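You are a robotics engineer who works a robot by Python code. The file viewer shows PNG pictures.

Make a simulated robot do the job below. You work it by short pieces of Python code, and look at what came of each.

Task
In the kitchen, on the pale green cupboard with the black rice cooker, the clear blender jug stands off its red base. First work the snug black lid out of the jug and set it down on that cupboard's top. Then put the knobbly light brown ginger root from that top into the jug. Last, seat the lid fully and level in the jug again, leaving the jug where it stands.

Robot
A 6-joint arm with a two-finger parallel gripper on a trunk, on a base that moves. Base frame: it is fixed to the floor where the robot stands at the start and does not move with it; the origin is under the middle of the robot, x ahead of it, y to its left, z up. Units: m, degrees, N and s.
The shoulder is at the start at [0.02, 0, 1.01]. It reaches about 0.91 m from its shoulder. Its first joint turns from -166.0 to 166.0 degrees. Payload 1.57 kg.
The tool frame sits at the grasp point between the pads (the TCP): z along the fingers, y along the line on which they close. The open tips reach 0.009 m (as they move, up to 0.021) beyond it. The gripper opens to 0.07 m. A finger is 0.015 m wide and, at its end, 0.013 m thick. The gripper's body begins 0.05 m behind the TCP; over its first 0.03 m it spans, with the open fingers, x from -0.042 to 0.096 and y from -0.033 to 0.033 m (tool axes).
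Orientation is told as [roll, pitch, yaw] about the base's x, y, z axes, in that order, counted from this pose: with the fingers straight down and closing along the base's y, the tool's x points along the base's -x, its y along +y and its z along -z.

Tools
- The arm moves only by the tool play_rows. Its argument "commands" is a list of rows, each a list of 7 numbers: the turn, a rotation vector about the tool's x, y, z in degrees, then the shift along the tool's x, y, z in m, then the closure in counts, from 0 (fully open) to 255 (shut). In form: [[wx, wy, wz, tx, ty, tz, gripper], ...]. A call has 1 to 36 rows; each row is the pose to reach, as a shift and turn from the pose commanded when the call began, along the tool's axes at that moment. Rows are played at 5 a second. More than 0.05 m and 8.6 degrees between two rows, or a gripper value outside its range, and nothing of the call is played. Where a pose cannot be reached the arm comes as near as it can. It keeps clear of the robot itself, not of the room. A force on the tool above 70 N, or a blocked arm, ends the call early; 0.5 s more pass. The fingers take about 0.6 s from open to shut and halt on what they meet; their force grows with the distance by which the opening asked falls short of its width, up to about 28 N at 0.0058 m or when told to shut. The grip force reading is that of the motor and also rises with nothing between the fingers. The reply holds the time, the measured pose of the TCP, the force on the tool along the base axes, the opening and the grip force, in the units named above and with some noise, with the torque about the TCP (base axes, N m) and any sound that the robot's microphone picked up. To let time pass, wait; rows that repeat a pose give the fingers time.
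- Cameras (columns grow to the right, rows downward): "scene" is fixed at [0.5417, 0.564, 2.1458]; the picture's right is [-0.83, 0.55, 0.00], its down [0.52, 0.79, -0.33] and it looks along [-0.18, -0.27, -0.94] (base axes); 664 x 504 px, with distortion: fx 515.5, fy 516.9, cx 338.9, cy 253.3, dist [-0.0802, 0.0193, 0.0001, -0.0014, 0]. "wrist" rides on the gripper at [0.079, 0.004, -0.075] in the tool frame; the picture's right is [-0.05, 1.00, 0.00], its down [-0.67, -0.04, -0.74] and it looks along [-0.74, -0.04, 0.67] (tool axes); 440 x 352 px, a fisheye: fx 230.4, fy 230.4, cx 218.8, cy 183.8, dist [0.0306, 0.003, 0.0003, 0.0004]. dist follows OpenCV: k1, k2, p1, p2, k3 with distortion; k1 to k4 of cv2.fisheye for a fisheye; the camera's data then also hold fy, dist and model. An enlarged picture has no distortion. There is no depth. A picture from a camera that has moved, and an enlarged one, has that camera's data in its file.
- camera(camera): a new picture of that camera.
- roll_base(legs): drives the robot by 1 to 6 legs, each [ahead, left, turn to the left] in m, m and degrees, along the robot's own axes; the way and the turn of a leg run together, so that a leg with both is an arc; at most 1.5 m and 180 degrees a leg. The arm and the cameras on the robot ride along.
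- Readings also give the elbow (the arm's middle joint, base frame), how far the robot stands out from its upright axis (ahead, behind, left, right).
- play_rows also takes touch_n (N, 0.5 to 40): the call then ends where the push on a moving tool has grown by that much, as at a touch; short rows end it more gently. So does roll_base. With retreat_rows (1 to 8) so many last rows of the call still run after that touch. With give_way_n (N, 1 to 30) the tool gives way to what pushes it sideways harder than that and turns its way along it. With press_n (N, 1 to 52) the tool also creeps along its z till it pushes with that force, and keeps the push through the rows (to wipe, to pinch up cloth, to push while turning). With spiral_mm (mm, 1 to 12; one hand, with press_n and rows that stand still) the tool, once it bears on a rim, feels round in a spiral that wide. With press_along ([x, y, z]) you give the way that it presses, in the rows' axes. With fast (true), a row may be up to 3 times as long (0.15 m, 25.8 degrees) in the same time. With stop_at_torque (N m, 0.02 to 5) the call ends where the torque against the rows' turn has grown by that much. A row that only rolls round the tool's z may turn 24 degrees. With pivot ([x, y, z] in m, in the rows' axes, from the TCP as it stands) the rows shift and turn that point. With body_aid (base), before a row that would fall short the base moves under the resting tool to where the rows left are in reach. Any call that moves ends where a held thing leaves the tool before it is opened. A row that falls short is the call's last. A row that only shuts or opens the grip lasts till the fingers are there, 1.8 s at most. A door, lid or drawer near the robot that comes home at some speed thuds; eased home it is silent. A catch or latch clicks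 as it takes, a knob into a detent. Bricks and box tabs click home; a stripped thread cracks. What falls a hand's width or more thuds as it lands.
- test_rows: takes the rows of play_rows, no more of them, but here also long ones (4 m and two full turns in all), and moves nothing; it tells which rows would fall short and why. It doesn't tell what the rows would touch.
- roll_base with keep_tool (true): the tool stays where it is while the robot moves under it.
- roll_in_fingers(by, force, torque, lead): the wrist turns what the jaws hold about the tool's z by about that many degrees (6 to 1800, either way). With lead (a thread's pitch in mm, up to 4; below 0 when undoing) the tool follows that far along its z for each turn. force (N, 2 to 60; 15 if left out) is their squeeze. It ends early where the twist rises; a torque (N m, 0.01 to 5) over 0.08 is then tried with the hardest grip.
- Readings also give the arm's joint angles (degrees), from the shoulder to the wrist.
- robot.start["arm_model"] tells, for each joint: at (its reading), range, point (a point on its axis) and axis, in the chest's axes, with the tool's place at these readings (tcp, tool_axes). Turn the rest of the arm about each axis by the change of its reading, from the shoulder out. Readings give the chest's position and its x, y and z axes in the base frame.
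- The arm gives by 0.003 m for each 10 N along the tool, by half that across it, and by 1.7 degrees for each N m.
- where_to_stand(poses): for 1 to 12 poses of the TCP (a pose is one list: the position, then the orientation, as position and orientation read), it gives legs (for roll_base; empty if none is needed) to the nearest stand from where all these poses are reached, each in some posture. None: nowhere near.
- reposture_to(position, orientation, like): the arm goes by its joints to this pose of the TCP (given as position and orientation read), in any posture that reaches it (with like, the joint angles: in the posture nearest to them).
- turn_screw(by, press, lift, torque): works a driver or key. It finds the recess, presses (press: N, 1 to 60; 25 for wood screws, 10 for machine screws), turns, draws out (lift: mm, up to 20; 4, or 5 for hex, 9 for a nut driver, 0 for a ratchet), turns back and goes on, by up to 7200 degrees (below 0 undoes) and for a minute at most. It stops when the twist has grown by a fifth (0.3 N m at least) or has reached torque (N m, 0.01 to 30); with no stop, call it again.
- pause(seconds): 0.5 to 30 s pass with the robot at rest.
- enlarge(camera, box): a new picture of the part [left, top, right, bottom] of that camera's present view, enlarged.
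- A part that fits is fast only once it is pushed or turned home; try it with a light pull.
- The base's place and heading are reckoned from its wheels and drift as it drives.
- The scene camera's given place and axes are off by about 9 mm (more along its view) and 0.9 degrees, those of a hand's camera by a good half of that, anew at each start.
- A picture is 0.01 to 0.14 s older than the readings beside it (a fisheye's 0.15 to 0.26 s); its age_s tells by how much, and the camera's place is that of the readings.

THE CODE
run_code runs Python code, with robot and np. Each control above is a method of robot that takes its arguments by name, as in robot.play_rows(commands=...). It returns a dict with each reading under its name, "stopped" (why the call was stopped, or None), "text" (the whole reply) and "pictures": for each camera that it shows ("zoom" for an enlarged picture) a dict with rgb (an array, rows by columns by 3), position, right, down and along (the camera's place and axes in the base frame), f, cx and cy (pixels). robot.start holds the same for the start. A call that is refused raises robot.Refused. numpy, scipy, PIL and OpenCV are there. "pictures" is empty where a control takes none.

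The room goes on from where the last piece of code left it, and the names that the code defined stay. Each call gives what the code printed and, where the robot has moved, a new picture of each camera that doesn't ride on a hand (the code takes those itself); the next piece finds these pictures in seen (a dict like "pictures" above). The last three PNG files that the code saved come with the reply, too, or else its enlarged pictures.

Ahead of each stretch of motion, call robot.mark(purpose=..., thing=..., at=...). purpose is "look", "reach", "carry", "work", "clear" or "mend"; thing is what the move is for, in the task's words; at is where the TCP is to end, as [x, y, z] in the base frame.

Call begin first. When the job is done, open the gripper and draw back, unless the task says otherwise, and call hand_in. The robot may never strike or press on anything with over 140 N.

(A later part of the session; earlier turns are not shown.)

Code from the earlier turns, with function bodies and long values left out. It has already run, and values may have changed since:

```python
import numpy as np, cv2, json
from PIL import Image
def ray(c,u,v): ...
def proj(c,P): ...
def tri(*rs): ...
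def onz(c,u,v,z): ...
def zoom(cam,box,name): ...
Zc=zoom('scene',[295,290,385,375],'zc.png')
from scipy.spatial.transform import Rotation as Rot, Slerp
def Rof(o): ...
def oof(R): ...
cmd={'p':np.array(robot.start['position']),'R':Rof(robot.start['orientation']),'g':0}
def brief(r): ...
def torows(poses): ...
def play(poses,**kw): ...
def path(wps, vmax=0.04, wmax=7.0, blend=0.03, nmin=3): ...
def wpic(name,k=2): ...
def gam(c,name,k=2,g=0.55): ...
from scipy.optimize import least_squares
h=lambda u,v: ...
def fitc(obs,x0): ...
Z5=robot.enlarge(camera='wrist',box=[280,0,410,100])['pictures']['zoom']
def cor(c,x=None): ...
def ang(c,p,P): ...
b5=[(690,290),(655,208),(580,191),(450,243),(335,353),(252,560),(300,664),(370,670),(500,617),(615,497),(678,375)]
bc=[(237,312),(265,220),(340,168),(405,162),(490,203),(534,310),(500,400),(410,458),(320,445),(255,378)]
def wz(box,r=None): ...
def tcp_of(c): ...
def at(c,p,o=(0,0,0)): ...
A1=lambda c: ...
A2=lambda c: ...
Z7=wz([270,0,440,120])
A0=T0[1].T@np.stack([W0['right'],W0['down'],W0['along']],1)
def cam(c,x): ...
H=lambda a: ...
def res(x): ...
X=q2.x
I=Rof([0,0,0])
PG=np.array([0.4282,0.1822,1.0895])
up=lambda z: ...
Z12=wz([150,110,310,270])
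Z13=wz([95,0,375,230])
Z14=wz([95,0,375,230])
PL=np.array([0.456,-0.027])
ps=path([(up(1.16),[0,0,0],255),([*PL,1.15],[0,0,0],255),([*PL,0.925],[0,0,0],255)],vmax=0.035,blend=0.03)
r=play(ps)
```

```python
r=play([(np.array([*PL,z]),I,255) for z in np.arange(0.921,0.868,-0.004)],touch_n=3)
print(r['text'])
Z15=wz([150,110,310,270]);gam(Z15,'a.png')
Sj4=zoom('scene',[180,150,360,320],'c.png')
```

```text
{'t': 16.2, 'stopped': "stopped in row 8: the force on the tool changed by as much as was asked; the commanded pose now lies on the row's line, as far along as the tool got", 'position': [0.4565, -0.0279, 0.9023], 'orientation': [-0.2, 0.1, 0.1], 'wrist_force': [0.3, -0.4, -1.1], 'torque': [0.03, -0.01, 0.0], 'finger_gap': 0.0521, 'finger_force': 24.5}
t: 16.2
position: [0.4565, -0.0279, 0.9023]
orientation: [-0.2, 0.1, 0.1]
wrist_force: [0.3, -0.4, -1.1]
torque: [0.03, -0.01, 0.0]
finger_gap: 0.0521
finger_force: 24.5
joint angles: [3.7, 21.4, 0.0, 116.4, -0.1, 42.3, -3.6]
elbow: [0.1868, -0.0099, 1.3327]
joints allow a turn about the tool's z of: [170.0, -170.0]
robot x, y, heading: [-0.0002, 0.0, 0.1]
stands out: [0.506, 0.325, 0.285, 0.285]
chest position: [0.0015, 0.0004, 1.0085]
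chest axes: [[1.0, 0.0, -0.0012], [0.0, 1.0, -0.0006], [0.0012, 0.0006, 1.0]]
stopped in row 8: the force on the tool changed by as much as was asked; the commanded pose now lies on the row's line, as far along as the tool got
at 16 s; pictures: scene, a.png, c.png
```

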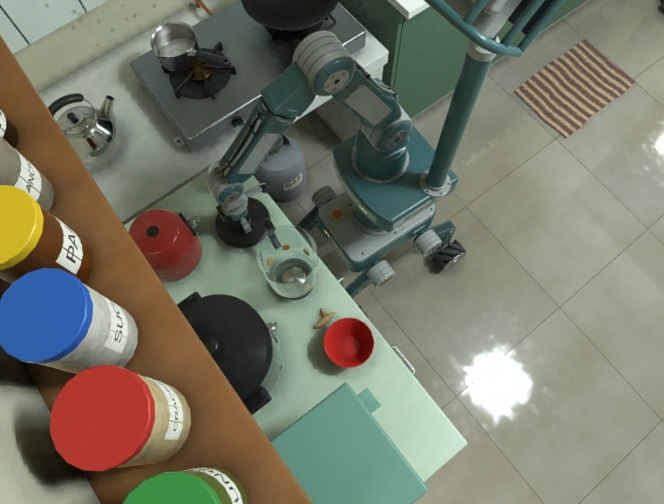

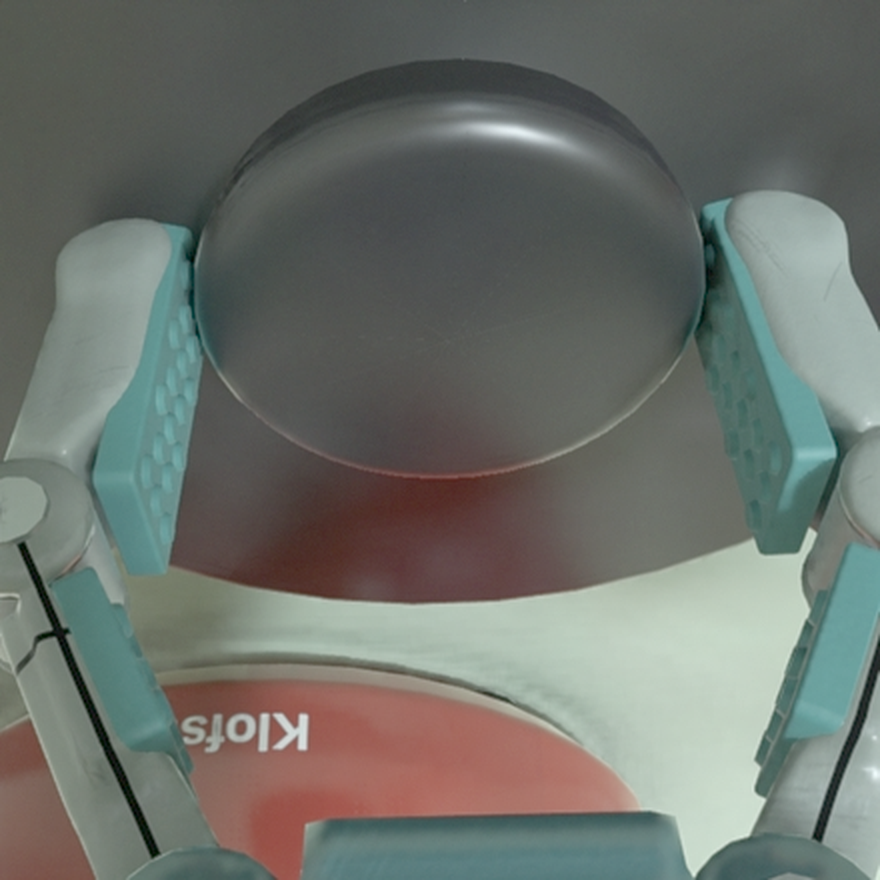

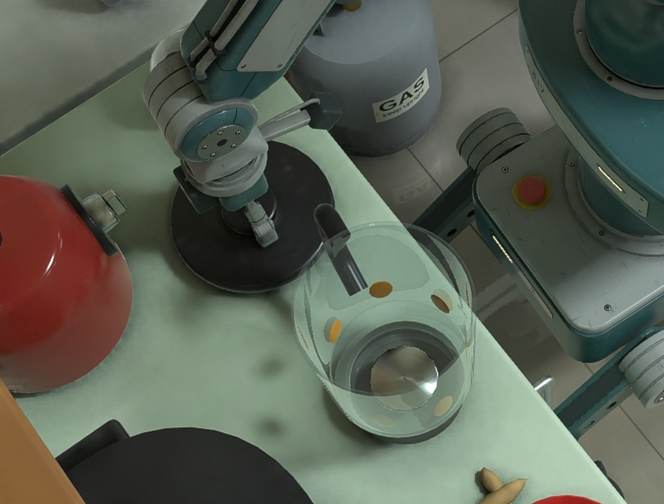

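```python
cmd['p']=np.array([*PL,0.9012]);cmd['R']=I
AM=robot.start['arm_model']
def fk(qd,chest=np.array([.0015,.0005,1.009])):
    R=np.eye(3);t=np.zeros(3);P=[];A=[]
    for i in range(7):
        p=R@np.array(AM['point'][i])+t;a=R@np.array(AM['axis'][i]);P.append(p+chest);A.append(a)
        Q=Rot.from_rotvec(a*np.radians(qd[i]-AM['at'][i])).as_matrix()
        R=Q@R;t=Q@(t-p)+p
    return R@np.array(AM['tcp'])+t+chest,R@np.array(AM['tool_axes']).T,P,A
p,R,P,A=fk(r['joint angles']);print(p,P[5],A[4],A[5])
Zf=robot.enlarge(camera='scene',box=[190,100,310,220])['pictures']['zoom']
im=cv2.resize((255*(Zf['rgb']/255.)**.7).astype(np.uint8),None,fx=2,fy=2,interpolation=cv2.INTER_CUBIC)
def draw(im,c,Ps,col,k=2,closed=False):
    uv=proj(c,np.array(Ps))*k+(k-1)/2;cv2.polylines(im,[np.round(uv).astype(np.int32)],closed,col,1,cv2.LINE_AA)
c=cam(Zf,X);n=np.cross(A[4],A[5]);th=np.linspace(0,2*np.pi,50)
for sgn in(-1,1): draw(im,c,[P[5]+sgn*.035*A[5]+.033*(np.cos(t)*A[4]+np.sin(t)*n) for t in th],(255,255,0))
for d in(.06,.1,.15): draw(im,c,[P[5]-d*A[4]+.03*(a*A[5]+b*n) for a,b in((1,1),(1,-1),(-1,-1),(-1,1))],(255,0,0),closed=True)
draw(im,c,[P[5]-.2*A[4],P[5],p],(0,255,255))
Image.fromarray(im).save('a.png')
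Zj=robot.enlarge(camera='scene',box=[245,215,335,305])['pictures']['zoom'];gam(Zj,'b.png',2,1)
c=cam(Zc,X)
for nme,uv in dict(tip1=(304,130),tip2=(175,226),br=(219,106),brl=(214,133),brr=(250,130),ml=(222,163),mr=(247,198),ql=(192,190),qr=(213,219)).items(): print(nme,onz(c,*uv,.859))
```

```text
[ 0.4559 -0.0283  0.903 ] [ 0.4562 -0.0282  1.0941] [ 0.6707 -0.043  -0.7405] [ 0.0631  0.998  -0.0008]
tip1 [0.388  0.3126 0.859 ]
tip2 [0.4566 0.3162 0.859 ]
br [0.4123 0.2833 0.859 ]
brl [0.4206 0.2919 0.859 ]
brr [0.4071 0.2995 0.859 ]
ml [0.425  0.3048 0.859 ]
mr [0.4246 0.3234 0.859 ]
ql [0.4421 0.3073 0.859 ]
qr [0.4416 0.3228 0.859 ]
at 16 s; pictures: a.png, b.png
```

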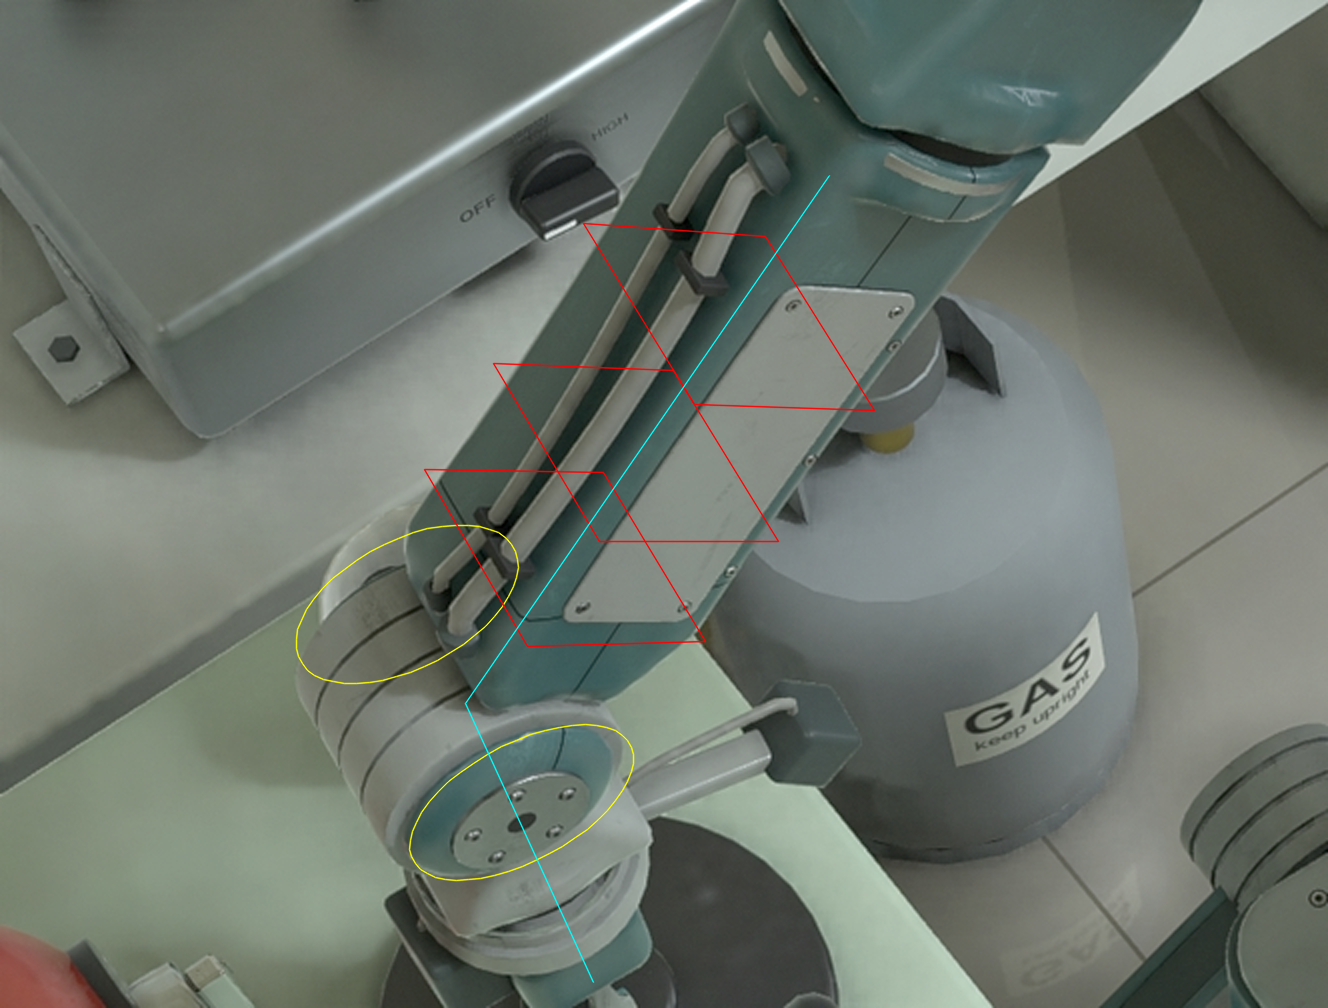

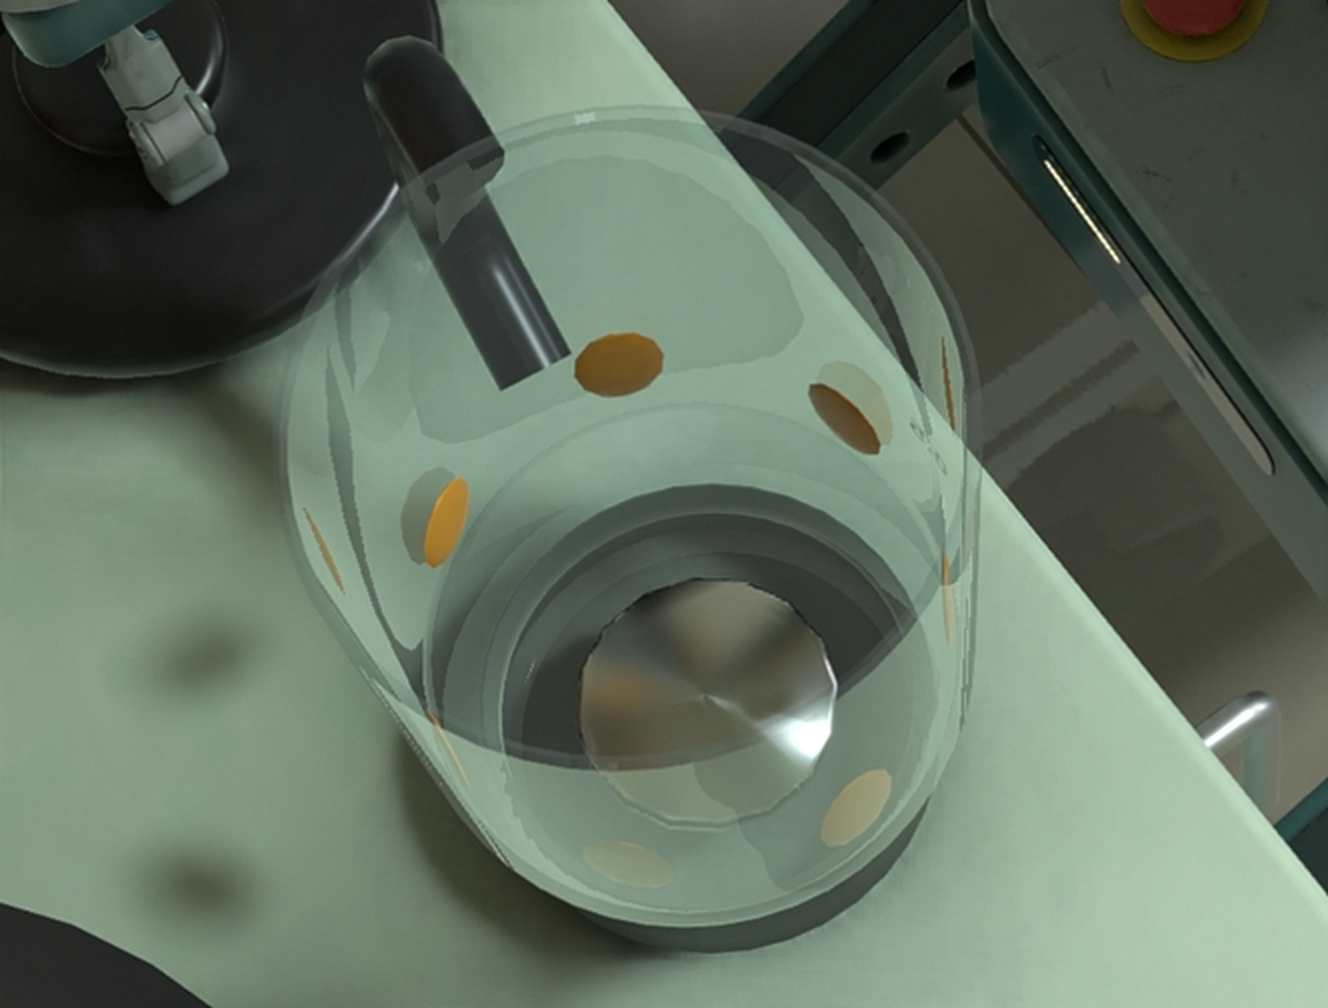

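```python
JC=np.array([0.4274,0.1812])
c=cam(Zj,X)
rj=H([(278,440),(300,330),(380,205),(500,127),(625,104),(760,127),(880,198),(962,320),(984,430),(620,772),(480,740)])
for z in(1.05,1.06,1.065,1.07):
    Q=np.array([onz(c,*p,z)[:2] for p in rj]);f=least_squares(lambda x:np.linalg.norm(Q-x[:2],axis=1)-x[2],[.43,.18,.07]);print(z,f.x)
print('floor',tri(ray(c,*h(708,698)),(np.r_[JC,0],np.array([0,0,1.]))))
def ik(p,o,q0=(-37,25,0,108,0,46,37)):
    Rt=Rof(o)
    def f(x):
        q=[x[0],x[1],0,*x[2:]];a,b,_,_=fk(q);return np.r_[a-p,.2*Rot.from_matrix(b.T@Rt).as_rotvec()]
    x=least_squares(f,[q0[0],q0[1],*q0[3:]]).x;return np.array([x[0],x[1],0,*x[2:]])
def djug(Q):
    rr=np.linalg.norm(Q[:,:2]-JC,axis=1)-np.interp(Q[:,2],[.85,.92,1.065],[.055,.058,.071])
    return np.where(Q[:,2]>1.065,np.hypot(np.maximum(rr,0),Q[:,2]-1.065),rr).min()
def clear(p,o):
    q=ik(np.array(p),o);t,R,P,A=fk(q);n=np.cross(A[4],A[5])
    fa=np.array([P[5]-d*A[4]+.031*(a*A[5]+b*n) for d in np.linspace(.03,.2,30) for a in(-1,0,1) for b in(-1,0,1)])
    dr=np.array([P[5]+s_*.038*A[5]+.038*(np.cos(t_)*A[4]+np.sin(t_)*n) for s_ in(-1,1) for t_ in th])
    bd=np.array([t+R@np.array([x,y,z]) for x in np.linspace(-.042,.04,8) for y in(-.038,.038) for z in np.linspace(-.17,-.05,8)])
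    return np.round(q,1),np.round([djug(fa),djug(dr),djug(bd)],4)
for o in([0,0,0],[0,-5,0],[-2,-4,0],[0,-5,-8]):
    for p in([.434,.314,.872],[.452,.314,.90]): print(o,p,*clear(p,o))
```

```text
1.05 [0.426  0.1773 0.0706]
1.06 [0.4271 0.1808 0.07  ]
1.065 [0.4277 0.1826 0.0697]
1.07 [0.4282 0.1843 0.0693]
floor (array([0.4273, 0.1812, 0.877 ]), [np.float64(0.0001339857203924187), np.float64(0.00013398572039238391)])
[0, 0, 0] [0.434, 0.314, 0.872] [-37.3  34.6   0.   99.9   0.   45.5  37.3] [0.0092 0.0087 0.0259]
[0, 0, 0] [0.452, 0.314, 0.9] [-36.1  33.9   0.   95.8   0.   50.4  36.1] [0.0245 0.0159 0.0244]
[0, -5, 0] [0.434, 0.314, 0.872] [-38.4  33.1   0.  102.9  -4.8  40.3  42. ] [0.0119 0.0094 0.0259]
[0, -5, 0] [0.452, 0.314, 0.9] [-37.2  32.2   0.   98.9  -4.3  45.1  40.1] [0.0257 0.0137 0.0242]
[-2, -4, 0] [0.434, 0.314, 0.872] [-38.8  33.9   0.  101.4  -6.   43.1  43.1] [0.0166 0.0154 0.0317]
[-2, -4, 0] [0.452, 0.314, 0.9] [-37.5  33.    0.   97.3  -5.4  47.8  41.2] [0.029  0.0205 0.0302]
[0, -5, -8] [0.434, 0.314, 0.872] [-38.6  33.3   0.  102.5  -5.5  40.9  50.7] [0.0137 0.0116 0.0254]
[0, -5, -8] [0.452, 0.314, 0.9] [-37.4  32.4   0.   98.5  -5.   45.7  48.7] [0.0269 0.016  0.0264]
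at 16 s; pictures: none, as the robot has not moved
```

```python
robot.mark(purpose='clear',thing='black lid',at=[PL[0],PL[1],0.94])
p0=cmd['p'].copy()
r=play([(p0,I,20),(p0+[0,0,.004],I,20),(p0+[0,0,.018],I,20),(p0+[0,0,.04],I,20)])
Zl=wz([95,0,375,230]);gam(Zl,'a.png');Pl=cmd['p'].copy()
OG=[-2,-2,-4]
robot.mark(purpose='reach',thing='ginger root',at=[0.434,0.314,0.873])
ps=path([([*PL,1.135],[0,0,0],80),([0.452,0.322,1.135],OG,145),([0.452,0.315,0.955],OG,145)],vmax=0.042,blend=0.04)
print(len(ps),robot.test_rows(commands=torows(ps))['text'],min(djug(np.array([p+[0,dy,-.02] for dy in(-.035,0,.035)])) for p,_,_ in ps))
r=play(ps);print(r['text'])
W4=wpic('w.png')
Z16=wz([140,30,340,230]);gam(Z16,'b.png',2,.9)
```

```text
{'t': 18.3, 'stopped': None, 'position': [0.4563, -0.0268, 0.9413], 'orientation': [0.2, 0.0, -0.1], 'wrist_force': [0.5, -1.1, -0.5], 'torque': [-0.01, 0.0, 0.02], 'finger_gap': 0.065, 'finger_force': 0.0}
21 every row is in reach 0.03695217539195657
{'t': 23.0, 'stopped': None, 'position': [0.4514, 0.3158, 0.9549], 'orientation': [-2.1, -2.0, -3.9], 'wrist_force': [0.8, 0.7, -1.0], 'torque': [-0.02, -0.03, 0.01], 'finger_gap': 0.0298, 'finger_force': 0.0}
t: 23.0
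position: [0.4514, 0.3158, 0.9549]
orientation: [-2.1, -2.0, -3.9]
wrist_force: [0.8, 0.7, -1.0]
torque: [-0.02, -0.03, 0.01]
finger_gap: 0.0298
finger_force: 0.0
joint angles: [-37.1, 29.1, 0.0, 93.2, -3.3, 57.3, 42.8]
elbow: [0.186, 0.1263, 1.3063]
joints allow a turn about the tool's z of: [130.0, -210.0]
robot x, y, heading: [-0.0002, 0.0, 0.1]
stands out: [0.504, 0.326, 0.381, 0.285]
chest position: [0.002, 0.0018, 1.008]
chest axes: [[1.0, 0.0, -0.0012], [0.0, 1.0, -0.002], [0.0012, 0.002, 1.0]]
at 23 s; pictures: scene, a.png, w.png, b.png
```

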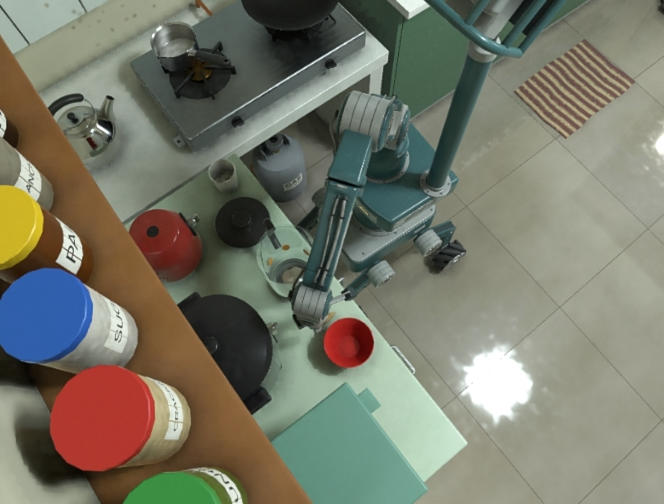

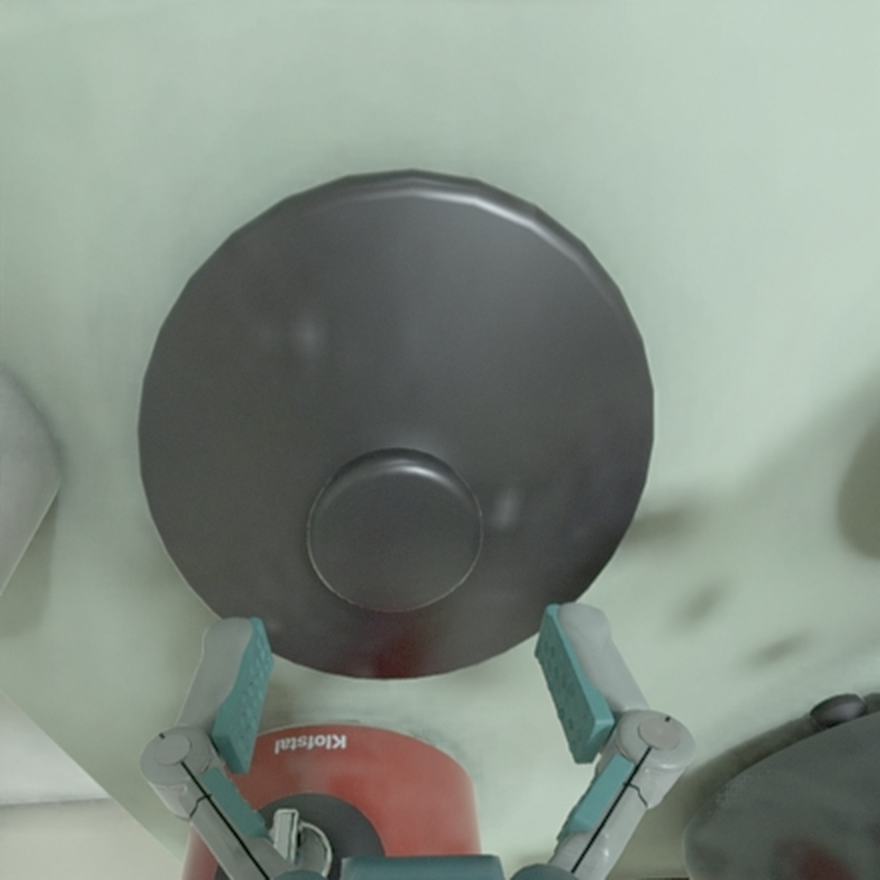

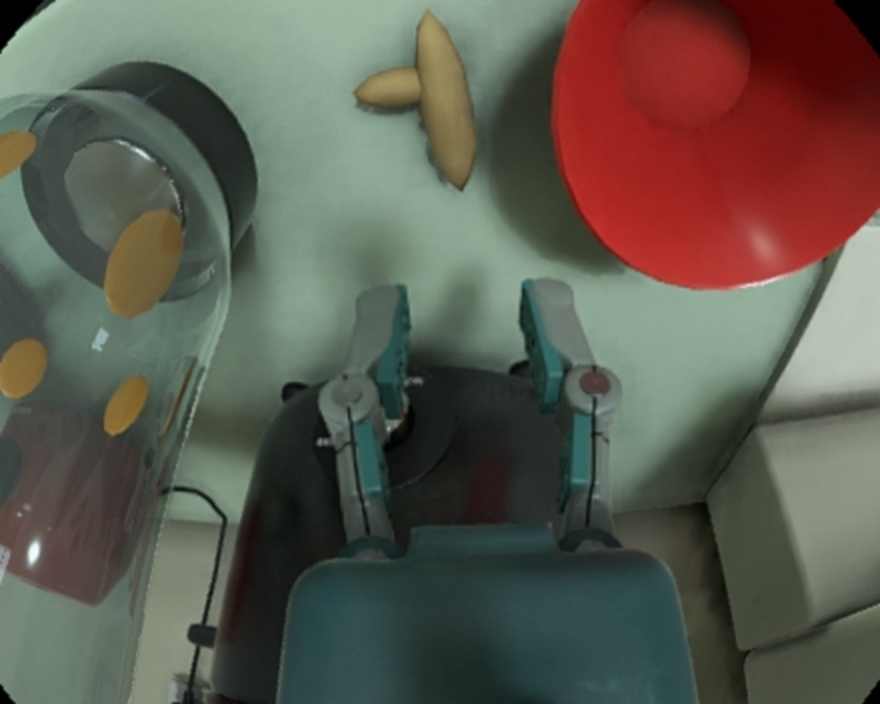

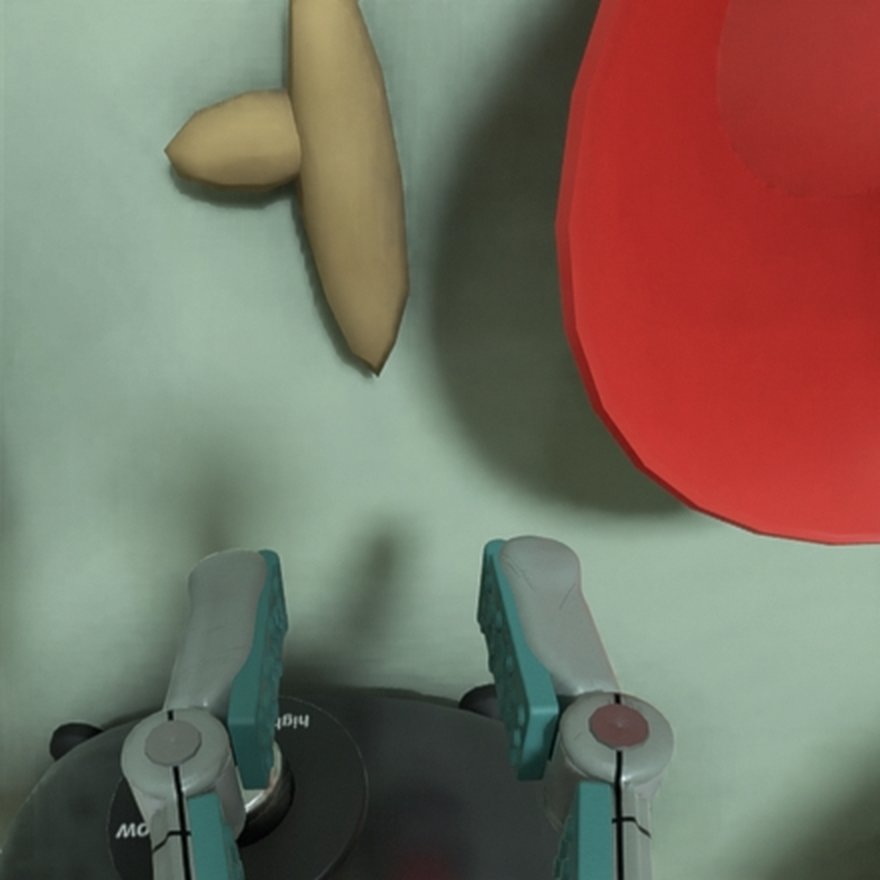

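```python
def wc(c,p,o):
    R=Rof(o);d=dict(c);d['position']=np.array(p)+R@(np.array([.079,.004,-.075])+A0@X[:3])
    d['right'],d['down'],d['along']=(R@A0@Rot.from_rotvec(X[3:6]).as_matrix()).T;return d
pp=np.array([.4518,.3153,.955]);oo=[-2.05,-2,-3.95]
a=wc(Z16,pp,oo);b=wc(W4,pp,oo);sc=cam(Zc,X)
print('tip1',tri(ray(b,*h(428,9)),ray(sc,304,130),ray(cam(Z7,X),*h(165,575))))
print('tip2',tri(ray(a,*h(377,376)),ray(sc,175,226)))
print('br',tri(ray(a,*h(165,152)),ray(sc,219,106)))
for uv in[(297,182),(250,192),(312,262),(408,262),(402,182),(335,325),(403,315)]: print(uv,onz(a,*h(*uv),.859))
print('bowl',fitc([(a,H([(598,5),(571,100),(556,222),(564,327),(592,410),(634,468),(690,508),(755,533),(830,544)])),(sc,bc),(cam(Z5,X),H(b5))],[.41,.4,.91,.06]))
# fingers in the tool frame
t=wc(Z16,[0,0,0],[0,0,0])
def onx(c,u,v,x):
    o,d=ray(c,u,v);return o+d*(x-o[0])/d[0]
for uv,x in[((277,551),-.0073),((486,541),-.0073),((618,724),-.010),((675,740),-.007),((122,760),-.007),((580,570),-.006)]: print(uv,onx(t,*h(*uv),x))
```

```text
tip1 (array([0.3875, 0.3115, 0.8597]), [np.float64(0.0017430764257550403), np.float64(0.001315610198028022), np.float64(0.0007318654157064644)])
tip2 (array([0.4573, 0.3152, 0.8634]), [np.float64(0.001794812591360975), np.float64(0.001794812591361147)])
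br (array([0.4126, 0.2823, 0.8638]), [np.float64(0.0019475617329060549), np.float64(0.0019475617329059887)])
(297, 182) [0.4212 0.3019 0.859 ]
(250, 192) [0.4218 0.293  0.859 ]
(312, 262) [0.4353 0.3026 0.859 ]
(408, 262) [0.4374 0.3213 0.859 ]
(402, 182) [0.4235 0.321  0.859 ]
(335, 325) [0.4481 0.3056 0.859 ]
(403, 315) [0.4476 0.3197 0.859 ]
bowl (array([0.4089, 0.4009, 0.9142, 0.0604]), np.float64(0.0016654915516141483))
(277, 551) [-0.0073 -0.015  -0.02  ]
(486, 541) [-0.0073  0.015  -0.0201]
(618, 724) [-0.01    0.0245  0.0168]
(675, 740) [-0.007   0.0314  0.0169]
(122, 760) [-0.007  -0.0312  0.017 ]
(580, 570) [-0.006   0.0274 -0.0144]
at 23 s; pictures: none, as the robot has not moved
```

```python
robot.mark(purpose='reach',thing='ginger root',at=[0.433,0.312,0.875])
print(clear([.433,.3105,.875],OG))
ps=path([([0.446,0.310,0.897],OG,145),([0.433,0.3105,0.875],OG,145)],vmax=0.009,blend=0.012)
r=play(ps,touch_n=4)
Z17=wz([150,90,310,250]);gam(Z17,'b.png',2,.9)
Sj5=zoom('scene',[240,215,400,385],'c.png')
```

```text
(array([-38.1,  33.9,   0. , 100.6,  -4. ,  45.4,  44.9]), array([0.014, 0.012, 0.028]))
{'t': 27.1, 'stopped': "stopped in row 13: the force on the tool changed by as much as was asked; the commanded pose now lies on the row's line, as far along as the tool got", 'position': [0.4379, 0.3105, 0.8819], 'orientation': [-2.1, -2.0, -3.9], 'wrist_force': [-0.7, 0.2, 0.9], 'torque': [-0.01, 0.04, -0.02], 'finger_gap': 0.0298, 'finger_force': 0.1}
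at 27 s; pictures: scene, b.png, c.png
```

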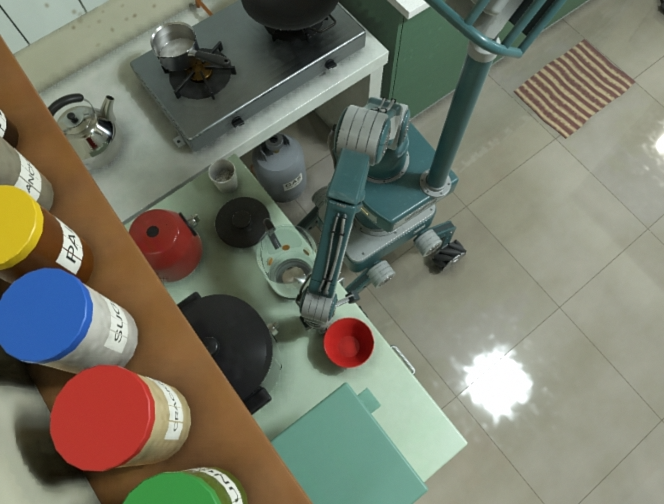

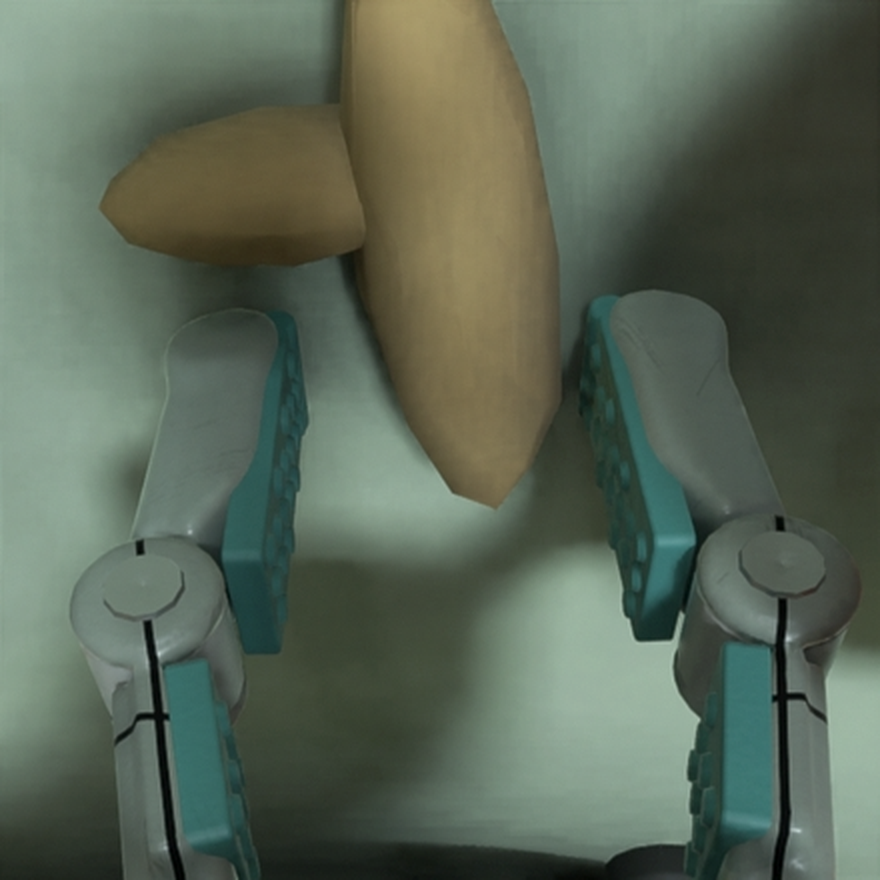

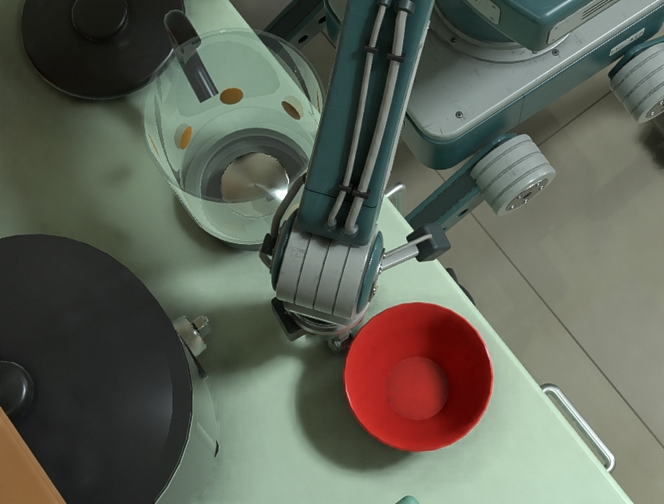

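```python
p2=np.array([.4373,.3104,.8818]);a2=wc(Z17,p2,oo)
print(tcp_of(Z17),fk(r['joint angles'],np.array(r['chest position']))[0])
print('tip2',tri(ray(a,*h(377,376)),ray(a2,*h(497,508))))
print('br',tri(ray(a,*h(165,152)),ray(a2,*h(99,206))))
Zj2=robot.enlarge(camera='scene',box=[245,215,335,305])['pictures']['zoom'];gam(Zj2,'b.png',2,1)
Zc2=robot.enlarge(camera='scene',box=[295,290,385,375])['pictures']['zoom']
Image.fromarray(np.hstack([((Zj2['rgb'].astype(int)+Zj['rgb'])//2),((Zc2['rgb'].astype(int)+Zc['rgb'])//2)]).astype(np.uint8)).save('c.png')
W5=wpic('w.png')
```

```text
(array([0.4368, 0.3088, 0.8819]), array([-2.0034, -2.0005, -3.8941])) [0.4374 0.3097 0.8822]
tip2 (array([0.4557, 0.3141, 0.8673]), [np.float64(0.0003684530417694574), np.float64(0.0003684530417694244)])
br (array([0.4116, 0.2815, 0.8676]), [np.float64(0.000223770915650976), np.float64(0.00022377091565112356)])
at 27 s; pictures: b.png, c.png, w.png
```

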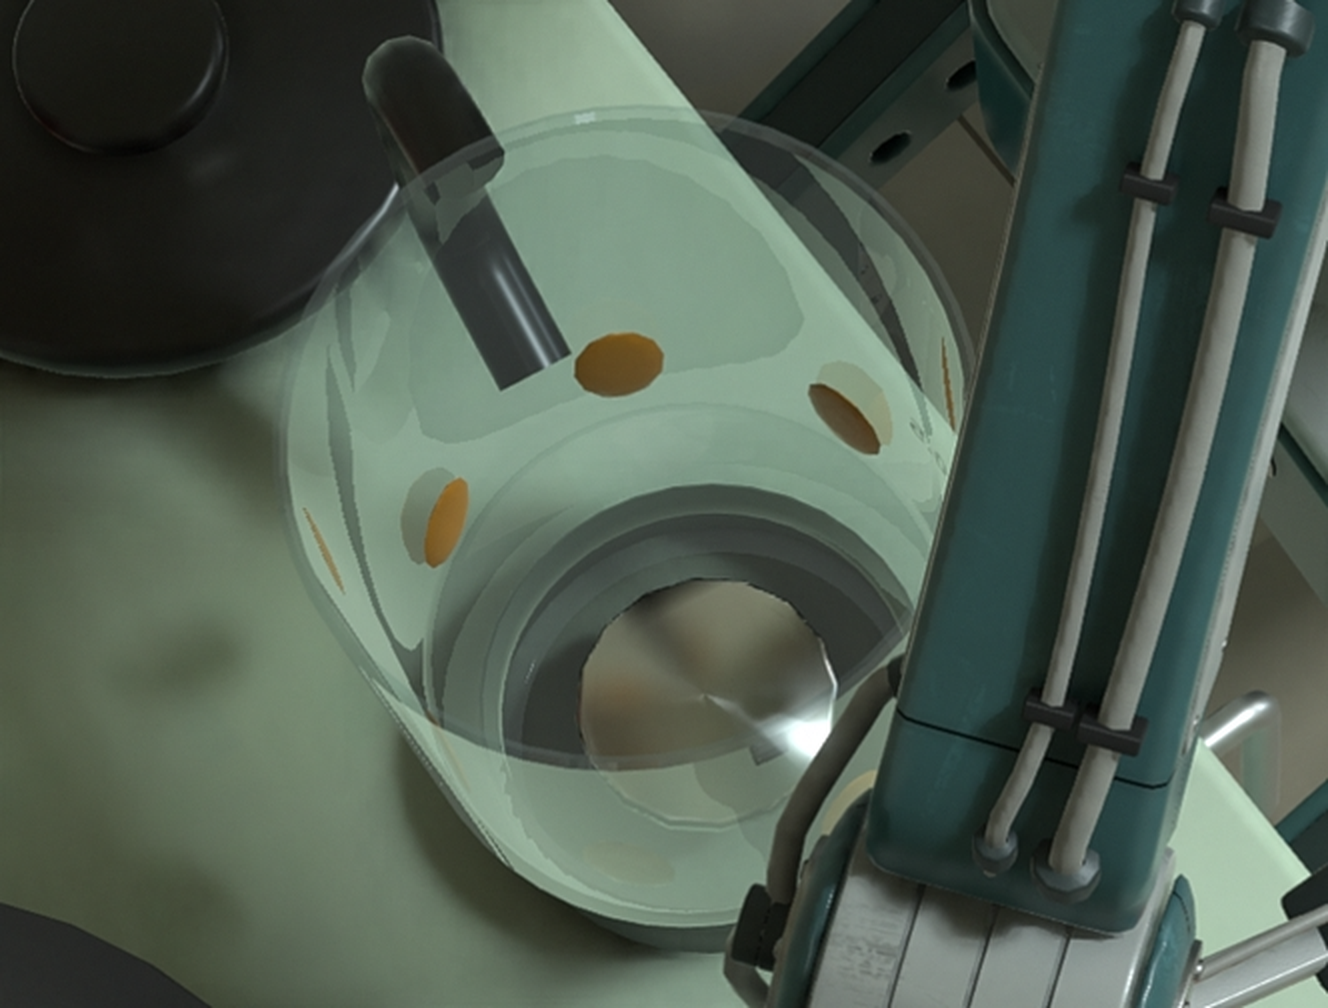

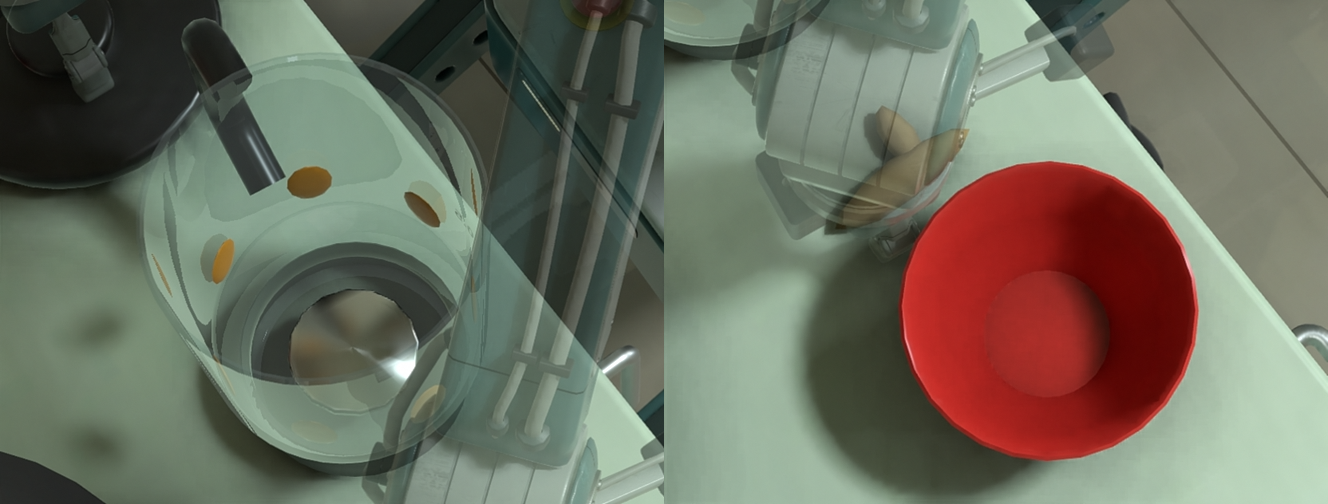

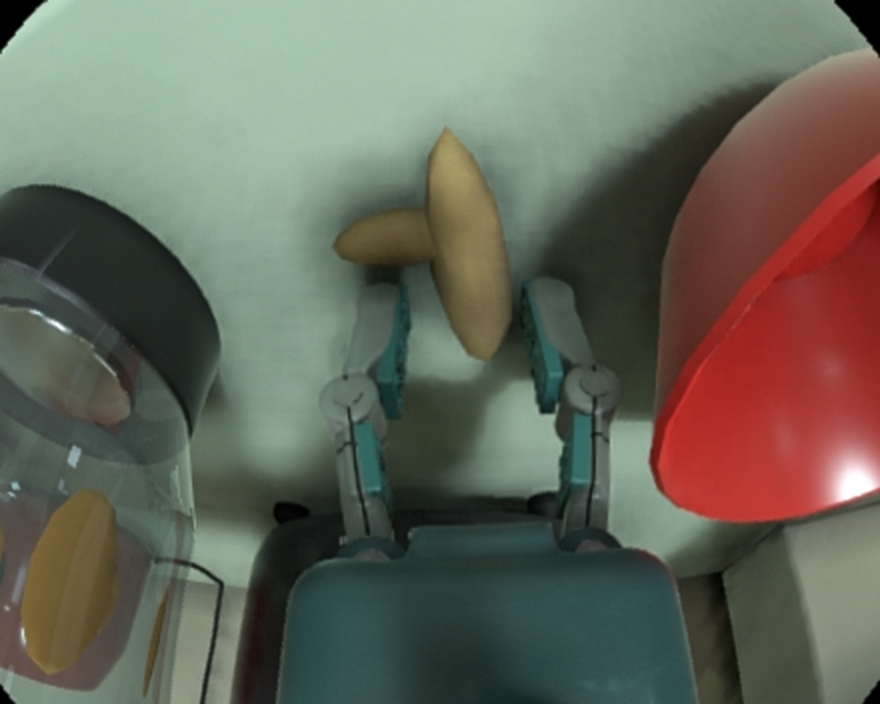

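```python
cmd['p']=np.array([.4372,.3103,.8820]);cmd['R']=Rof(OG);RG=Rof(OG)
PGi=np.array([.4335,.3118,.8838])
robot.mark(purpose='reach',thing='ginger root',at=PGi.tolist())
r=play([(PGi,RG,160),(PGi,RG,185),(PGi,RG,210),(PGi,RG,210)])
Z18=wz([150,50,310,210]);gam(Z18,'b.png',2,.9)
Zk=zoom('scene',[300,265,370,320],'c.png')
```

```text
{'t': 28.3, 'stopped': None, 'position': [0.4339, 0.3114, 0.8831], 'orientation': [-2.1, -1.9, -3.9], 'wrist_force': [1.5, -0.2, -0.7], 'torque': [0.02, 0.0, 0.02], 'finger_gap': 0.017, 'finger_force': 16.8}
at 28 s; pictures: scene, b.png, c.png
```

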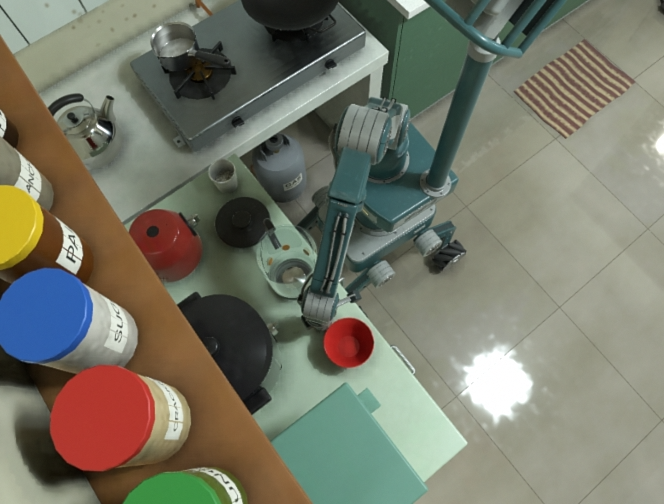

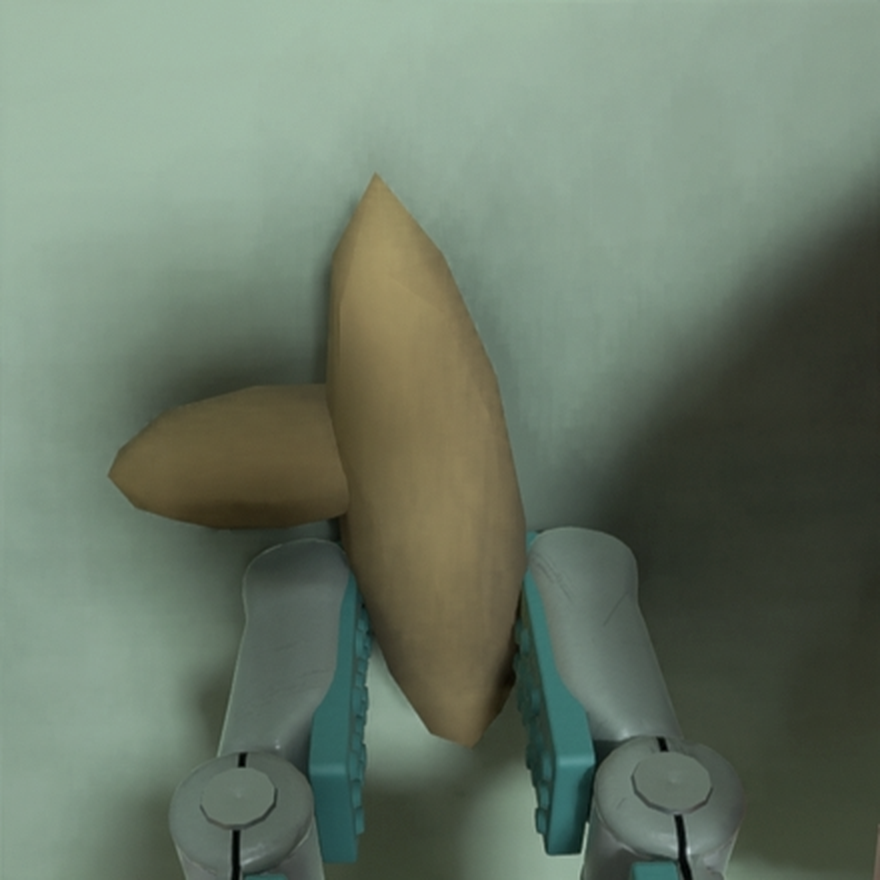

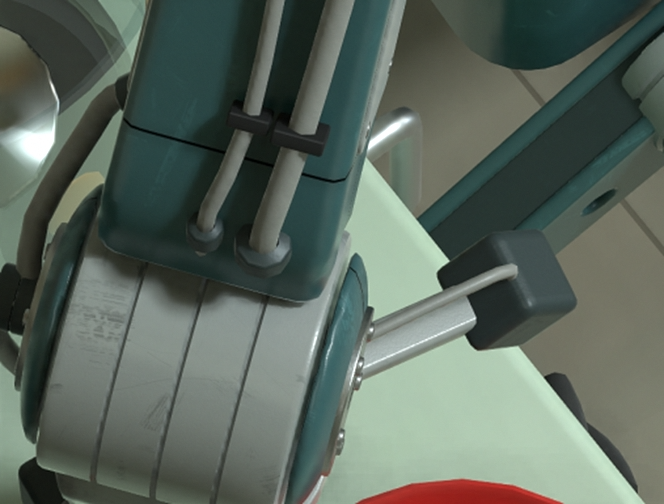

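```python
PD=np.array([.4235,.1815])
robot.mark(purpose='carry',thing='ginger root',at=[PD[0],PD[1],0.995])
ps=path([([.438,.3115,.95],OG,210),([.436,.3115,1.13],[-1,-1,-2],210),([*PD,1.13],[0,0,0],210),([*PD,1.035],[0,0,0],210)],vmax=0.033,blend=0.035)
gp=np.array([[-.046,0,-.025],[.023,0,-.025],[-.022,-.031,-.025],[0,.026,-.022],[0,-.026,-.022]])
rim=np.array([[JC[0]+.069*np.cos(t),JC[1]+.069*np.sin(t),1.062] for t in np.linspace(0,6.283,120)])
print(len(ps),robot.test_rows(commands=torows(ps))['text'],min(np.linalg.norm((p+gp)[:,None]-rim[None],axis=2).min() for p,_,_ in ps))
r=play(ps)
W6=wpic('w.png')
Sj6=zoom('scene',[236,195,346,315],'c.png')
```

```text
18 every row is in reach 0.019141934434157563
{'t': 32.3, 'stopped': None, 'position': [0.4227, 0.1817, 1.0335], 'orientation': [-0.3, -0.2, -0.1], 'wrist_force': [0.4, -0.1, -0.1], 'torque': [0.0, 0.0, -0.01], 'finger_gap': 0.017, 'finger_force': 16.2}
at 32 s; pictures: scene, w.png, c.png
```

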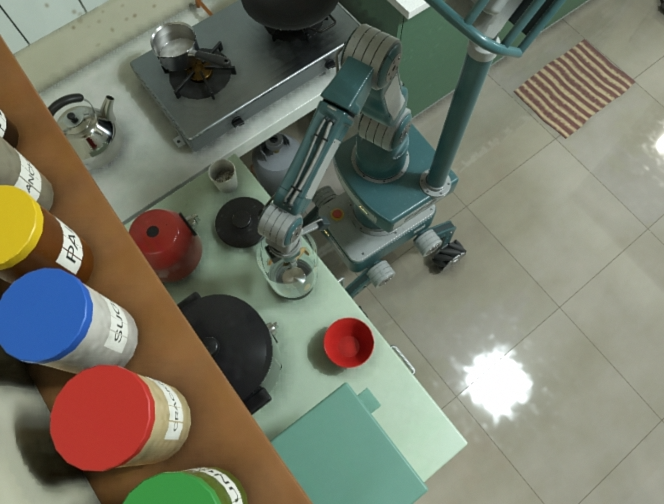

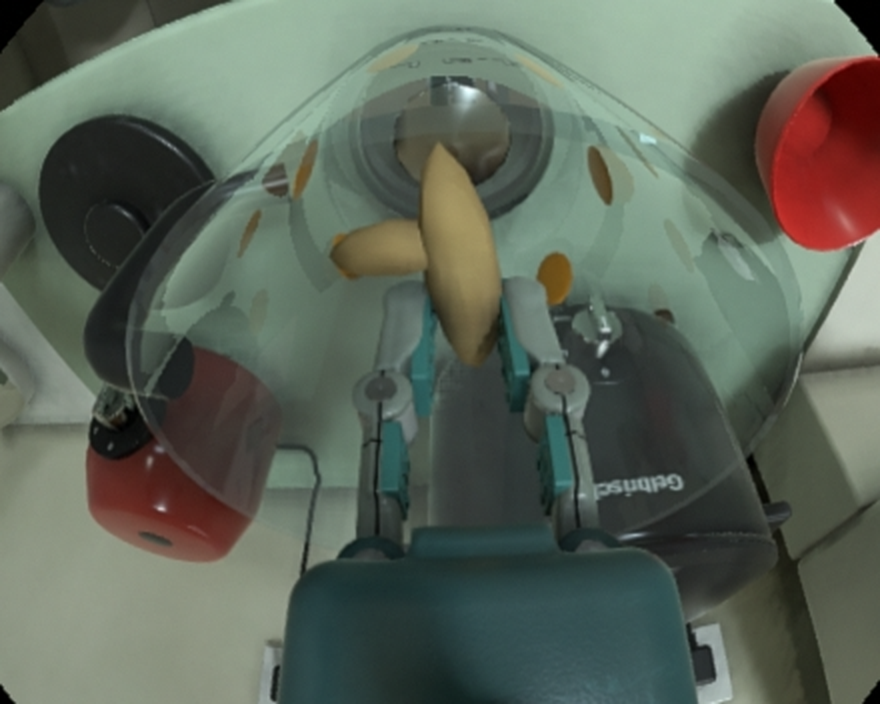

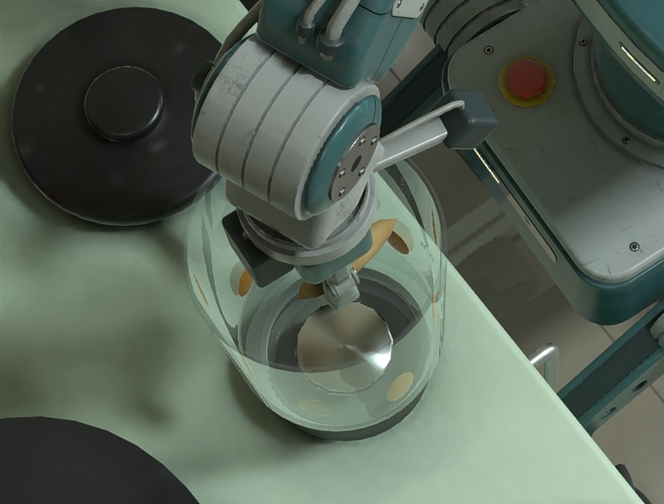

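```python
r=play([(np.array([*PD,z]),I,210) for z in np.linspace(1.030,0.995,8)],touch_n=3)
W7=wpic('w.png')
Sj7=zoom('scene',[236,195,346,315],'c.png')
```

```text
{'t': 34.4, 'stopped': None, 'position': [0.4234, 0.1807, 0.9939], 'orientation': [-0.3, -0.2, -0.1], 'wrist_force': [0.5, -0.7, -0.3], 'torque': [-0.02, -0.04, 0.02], 'finger_gap': 0.017, 'finger_force': 16.0}
at 34 s; pictures: scene, w.png, c.png
```

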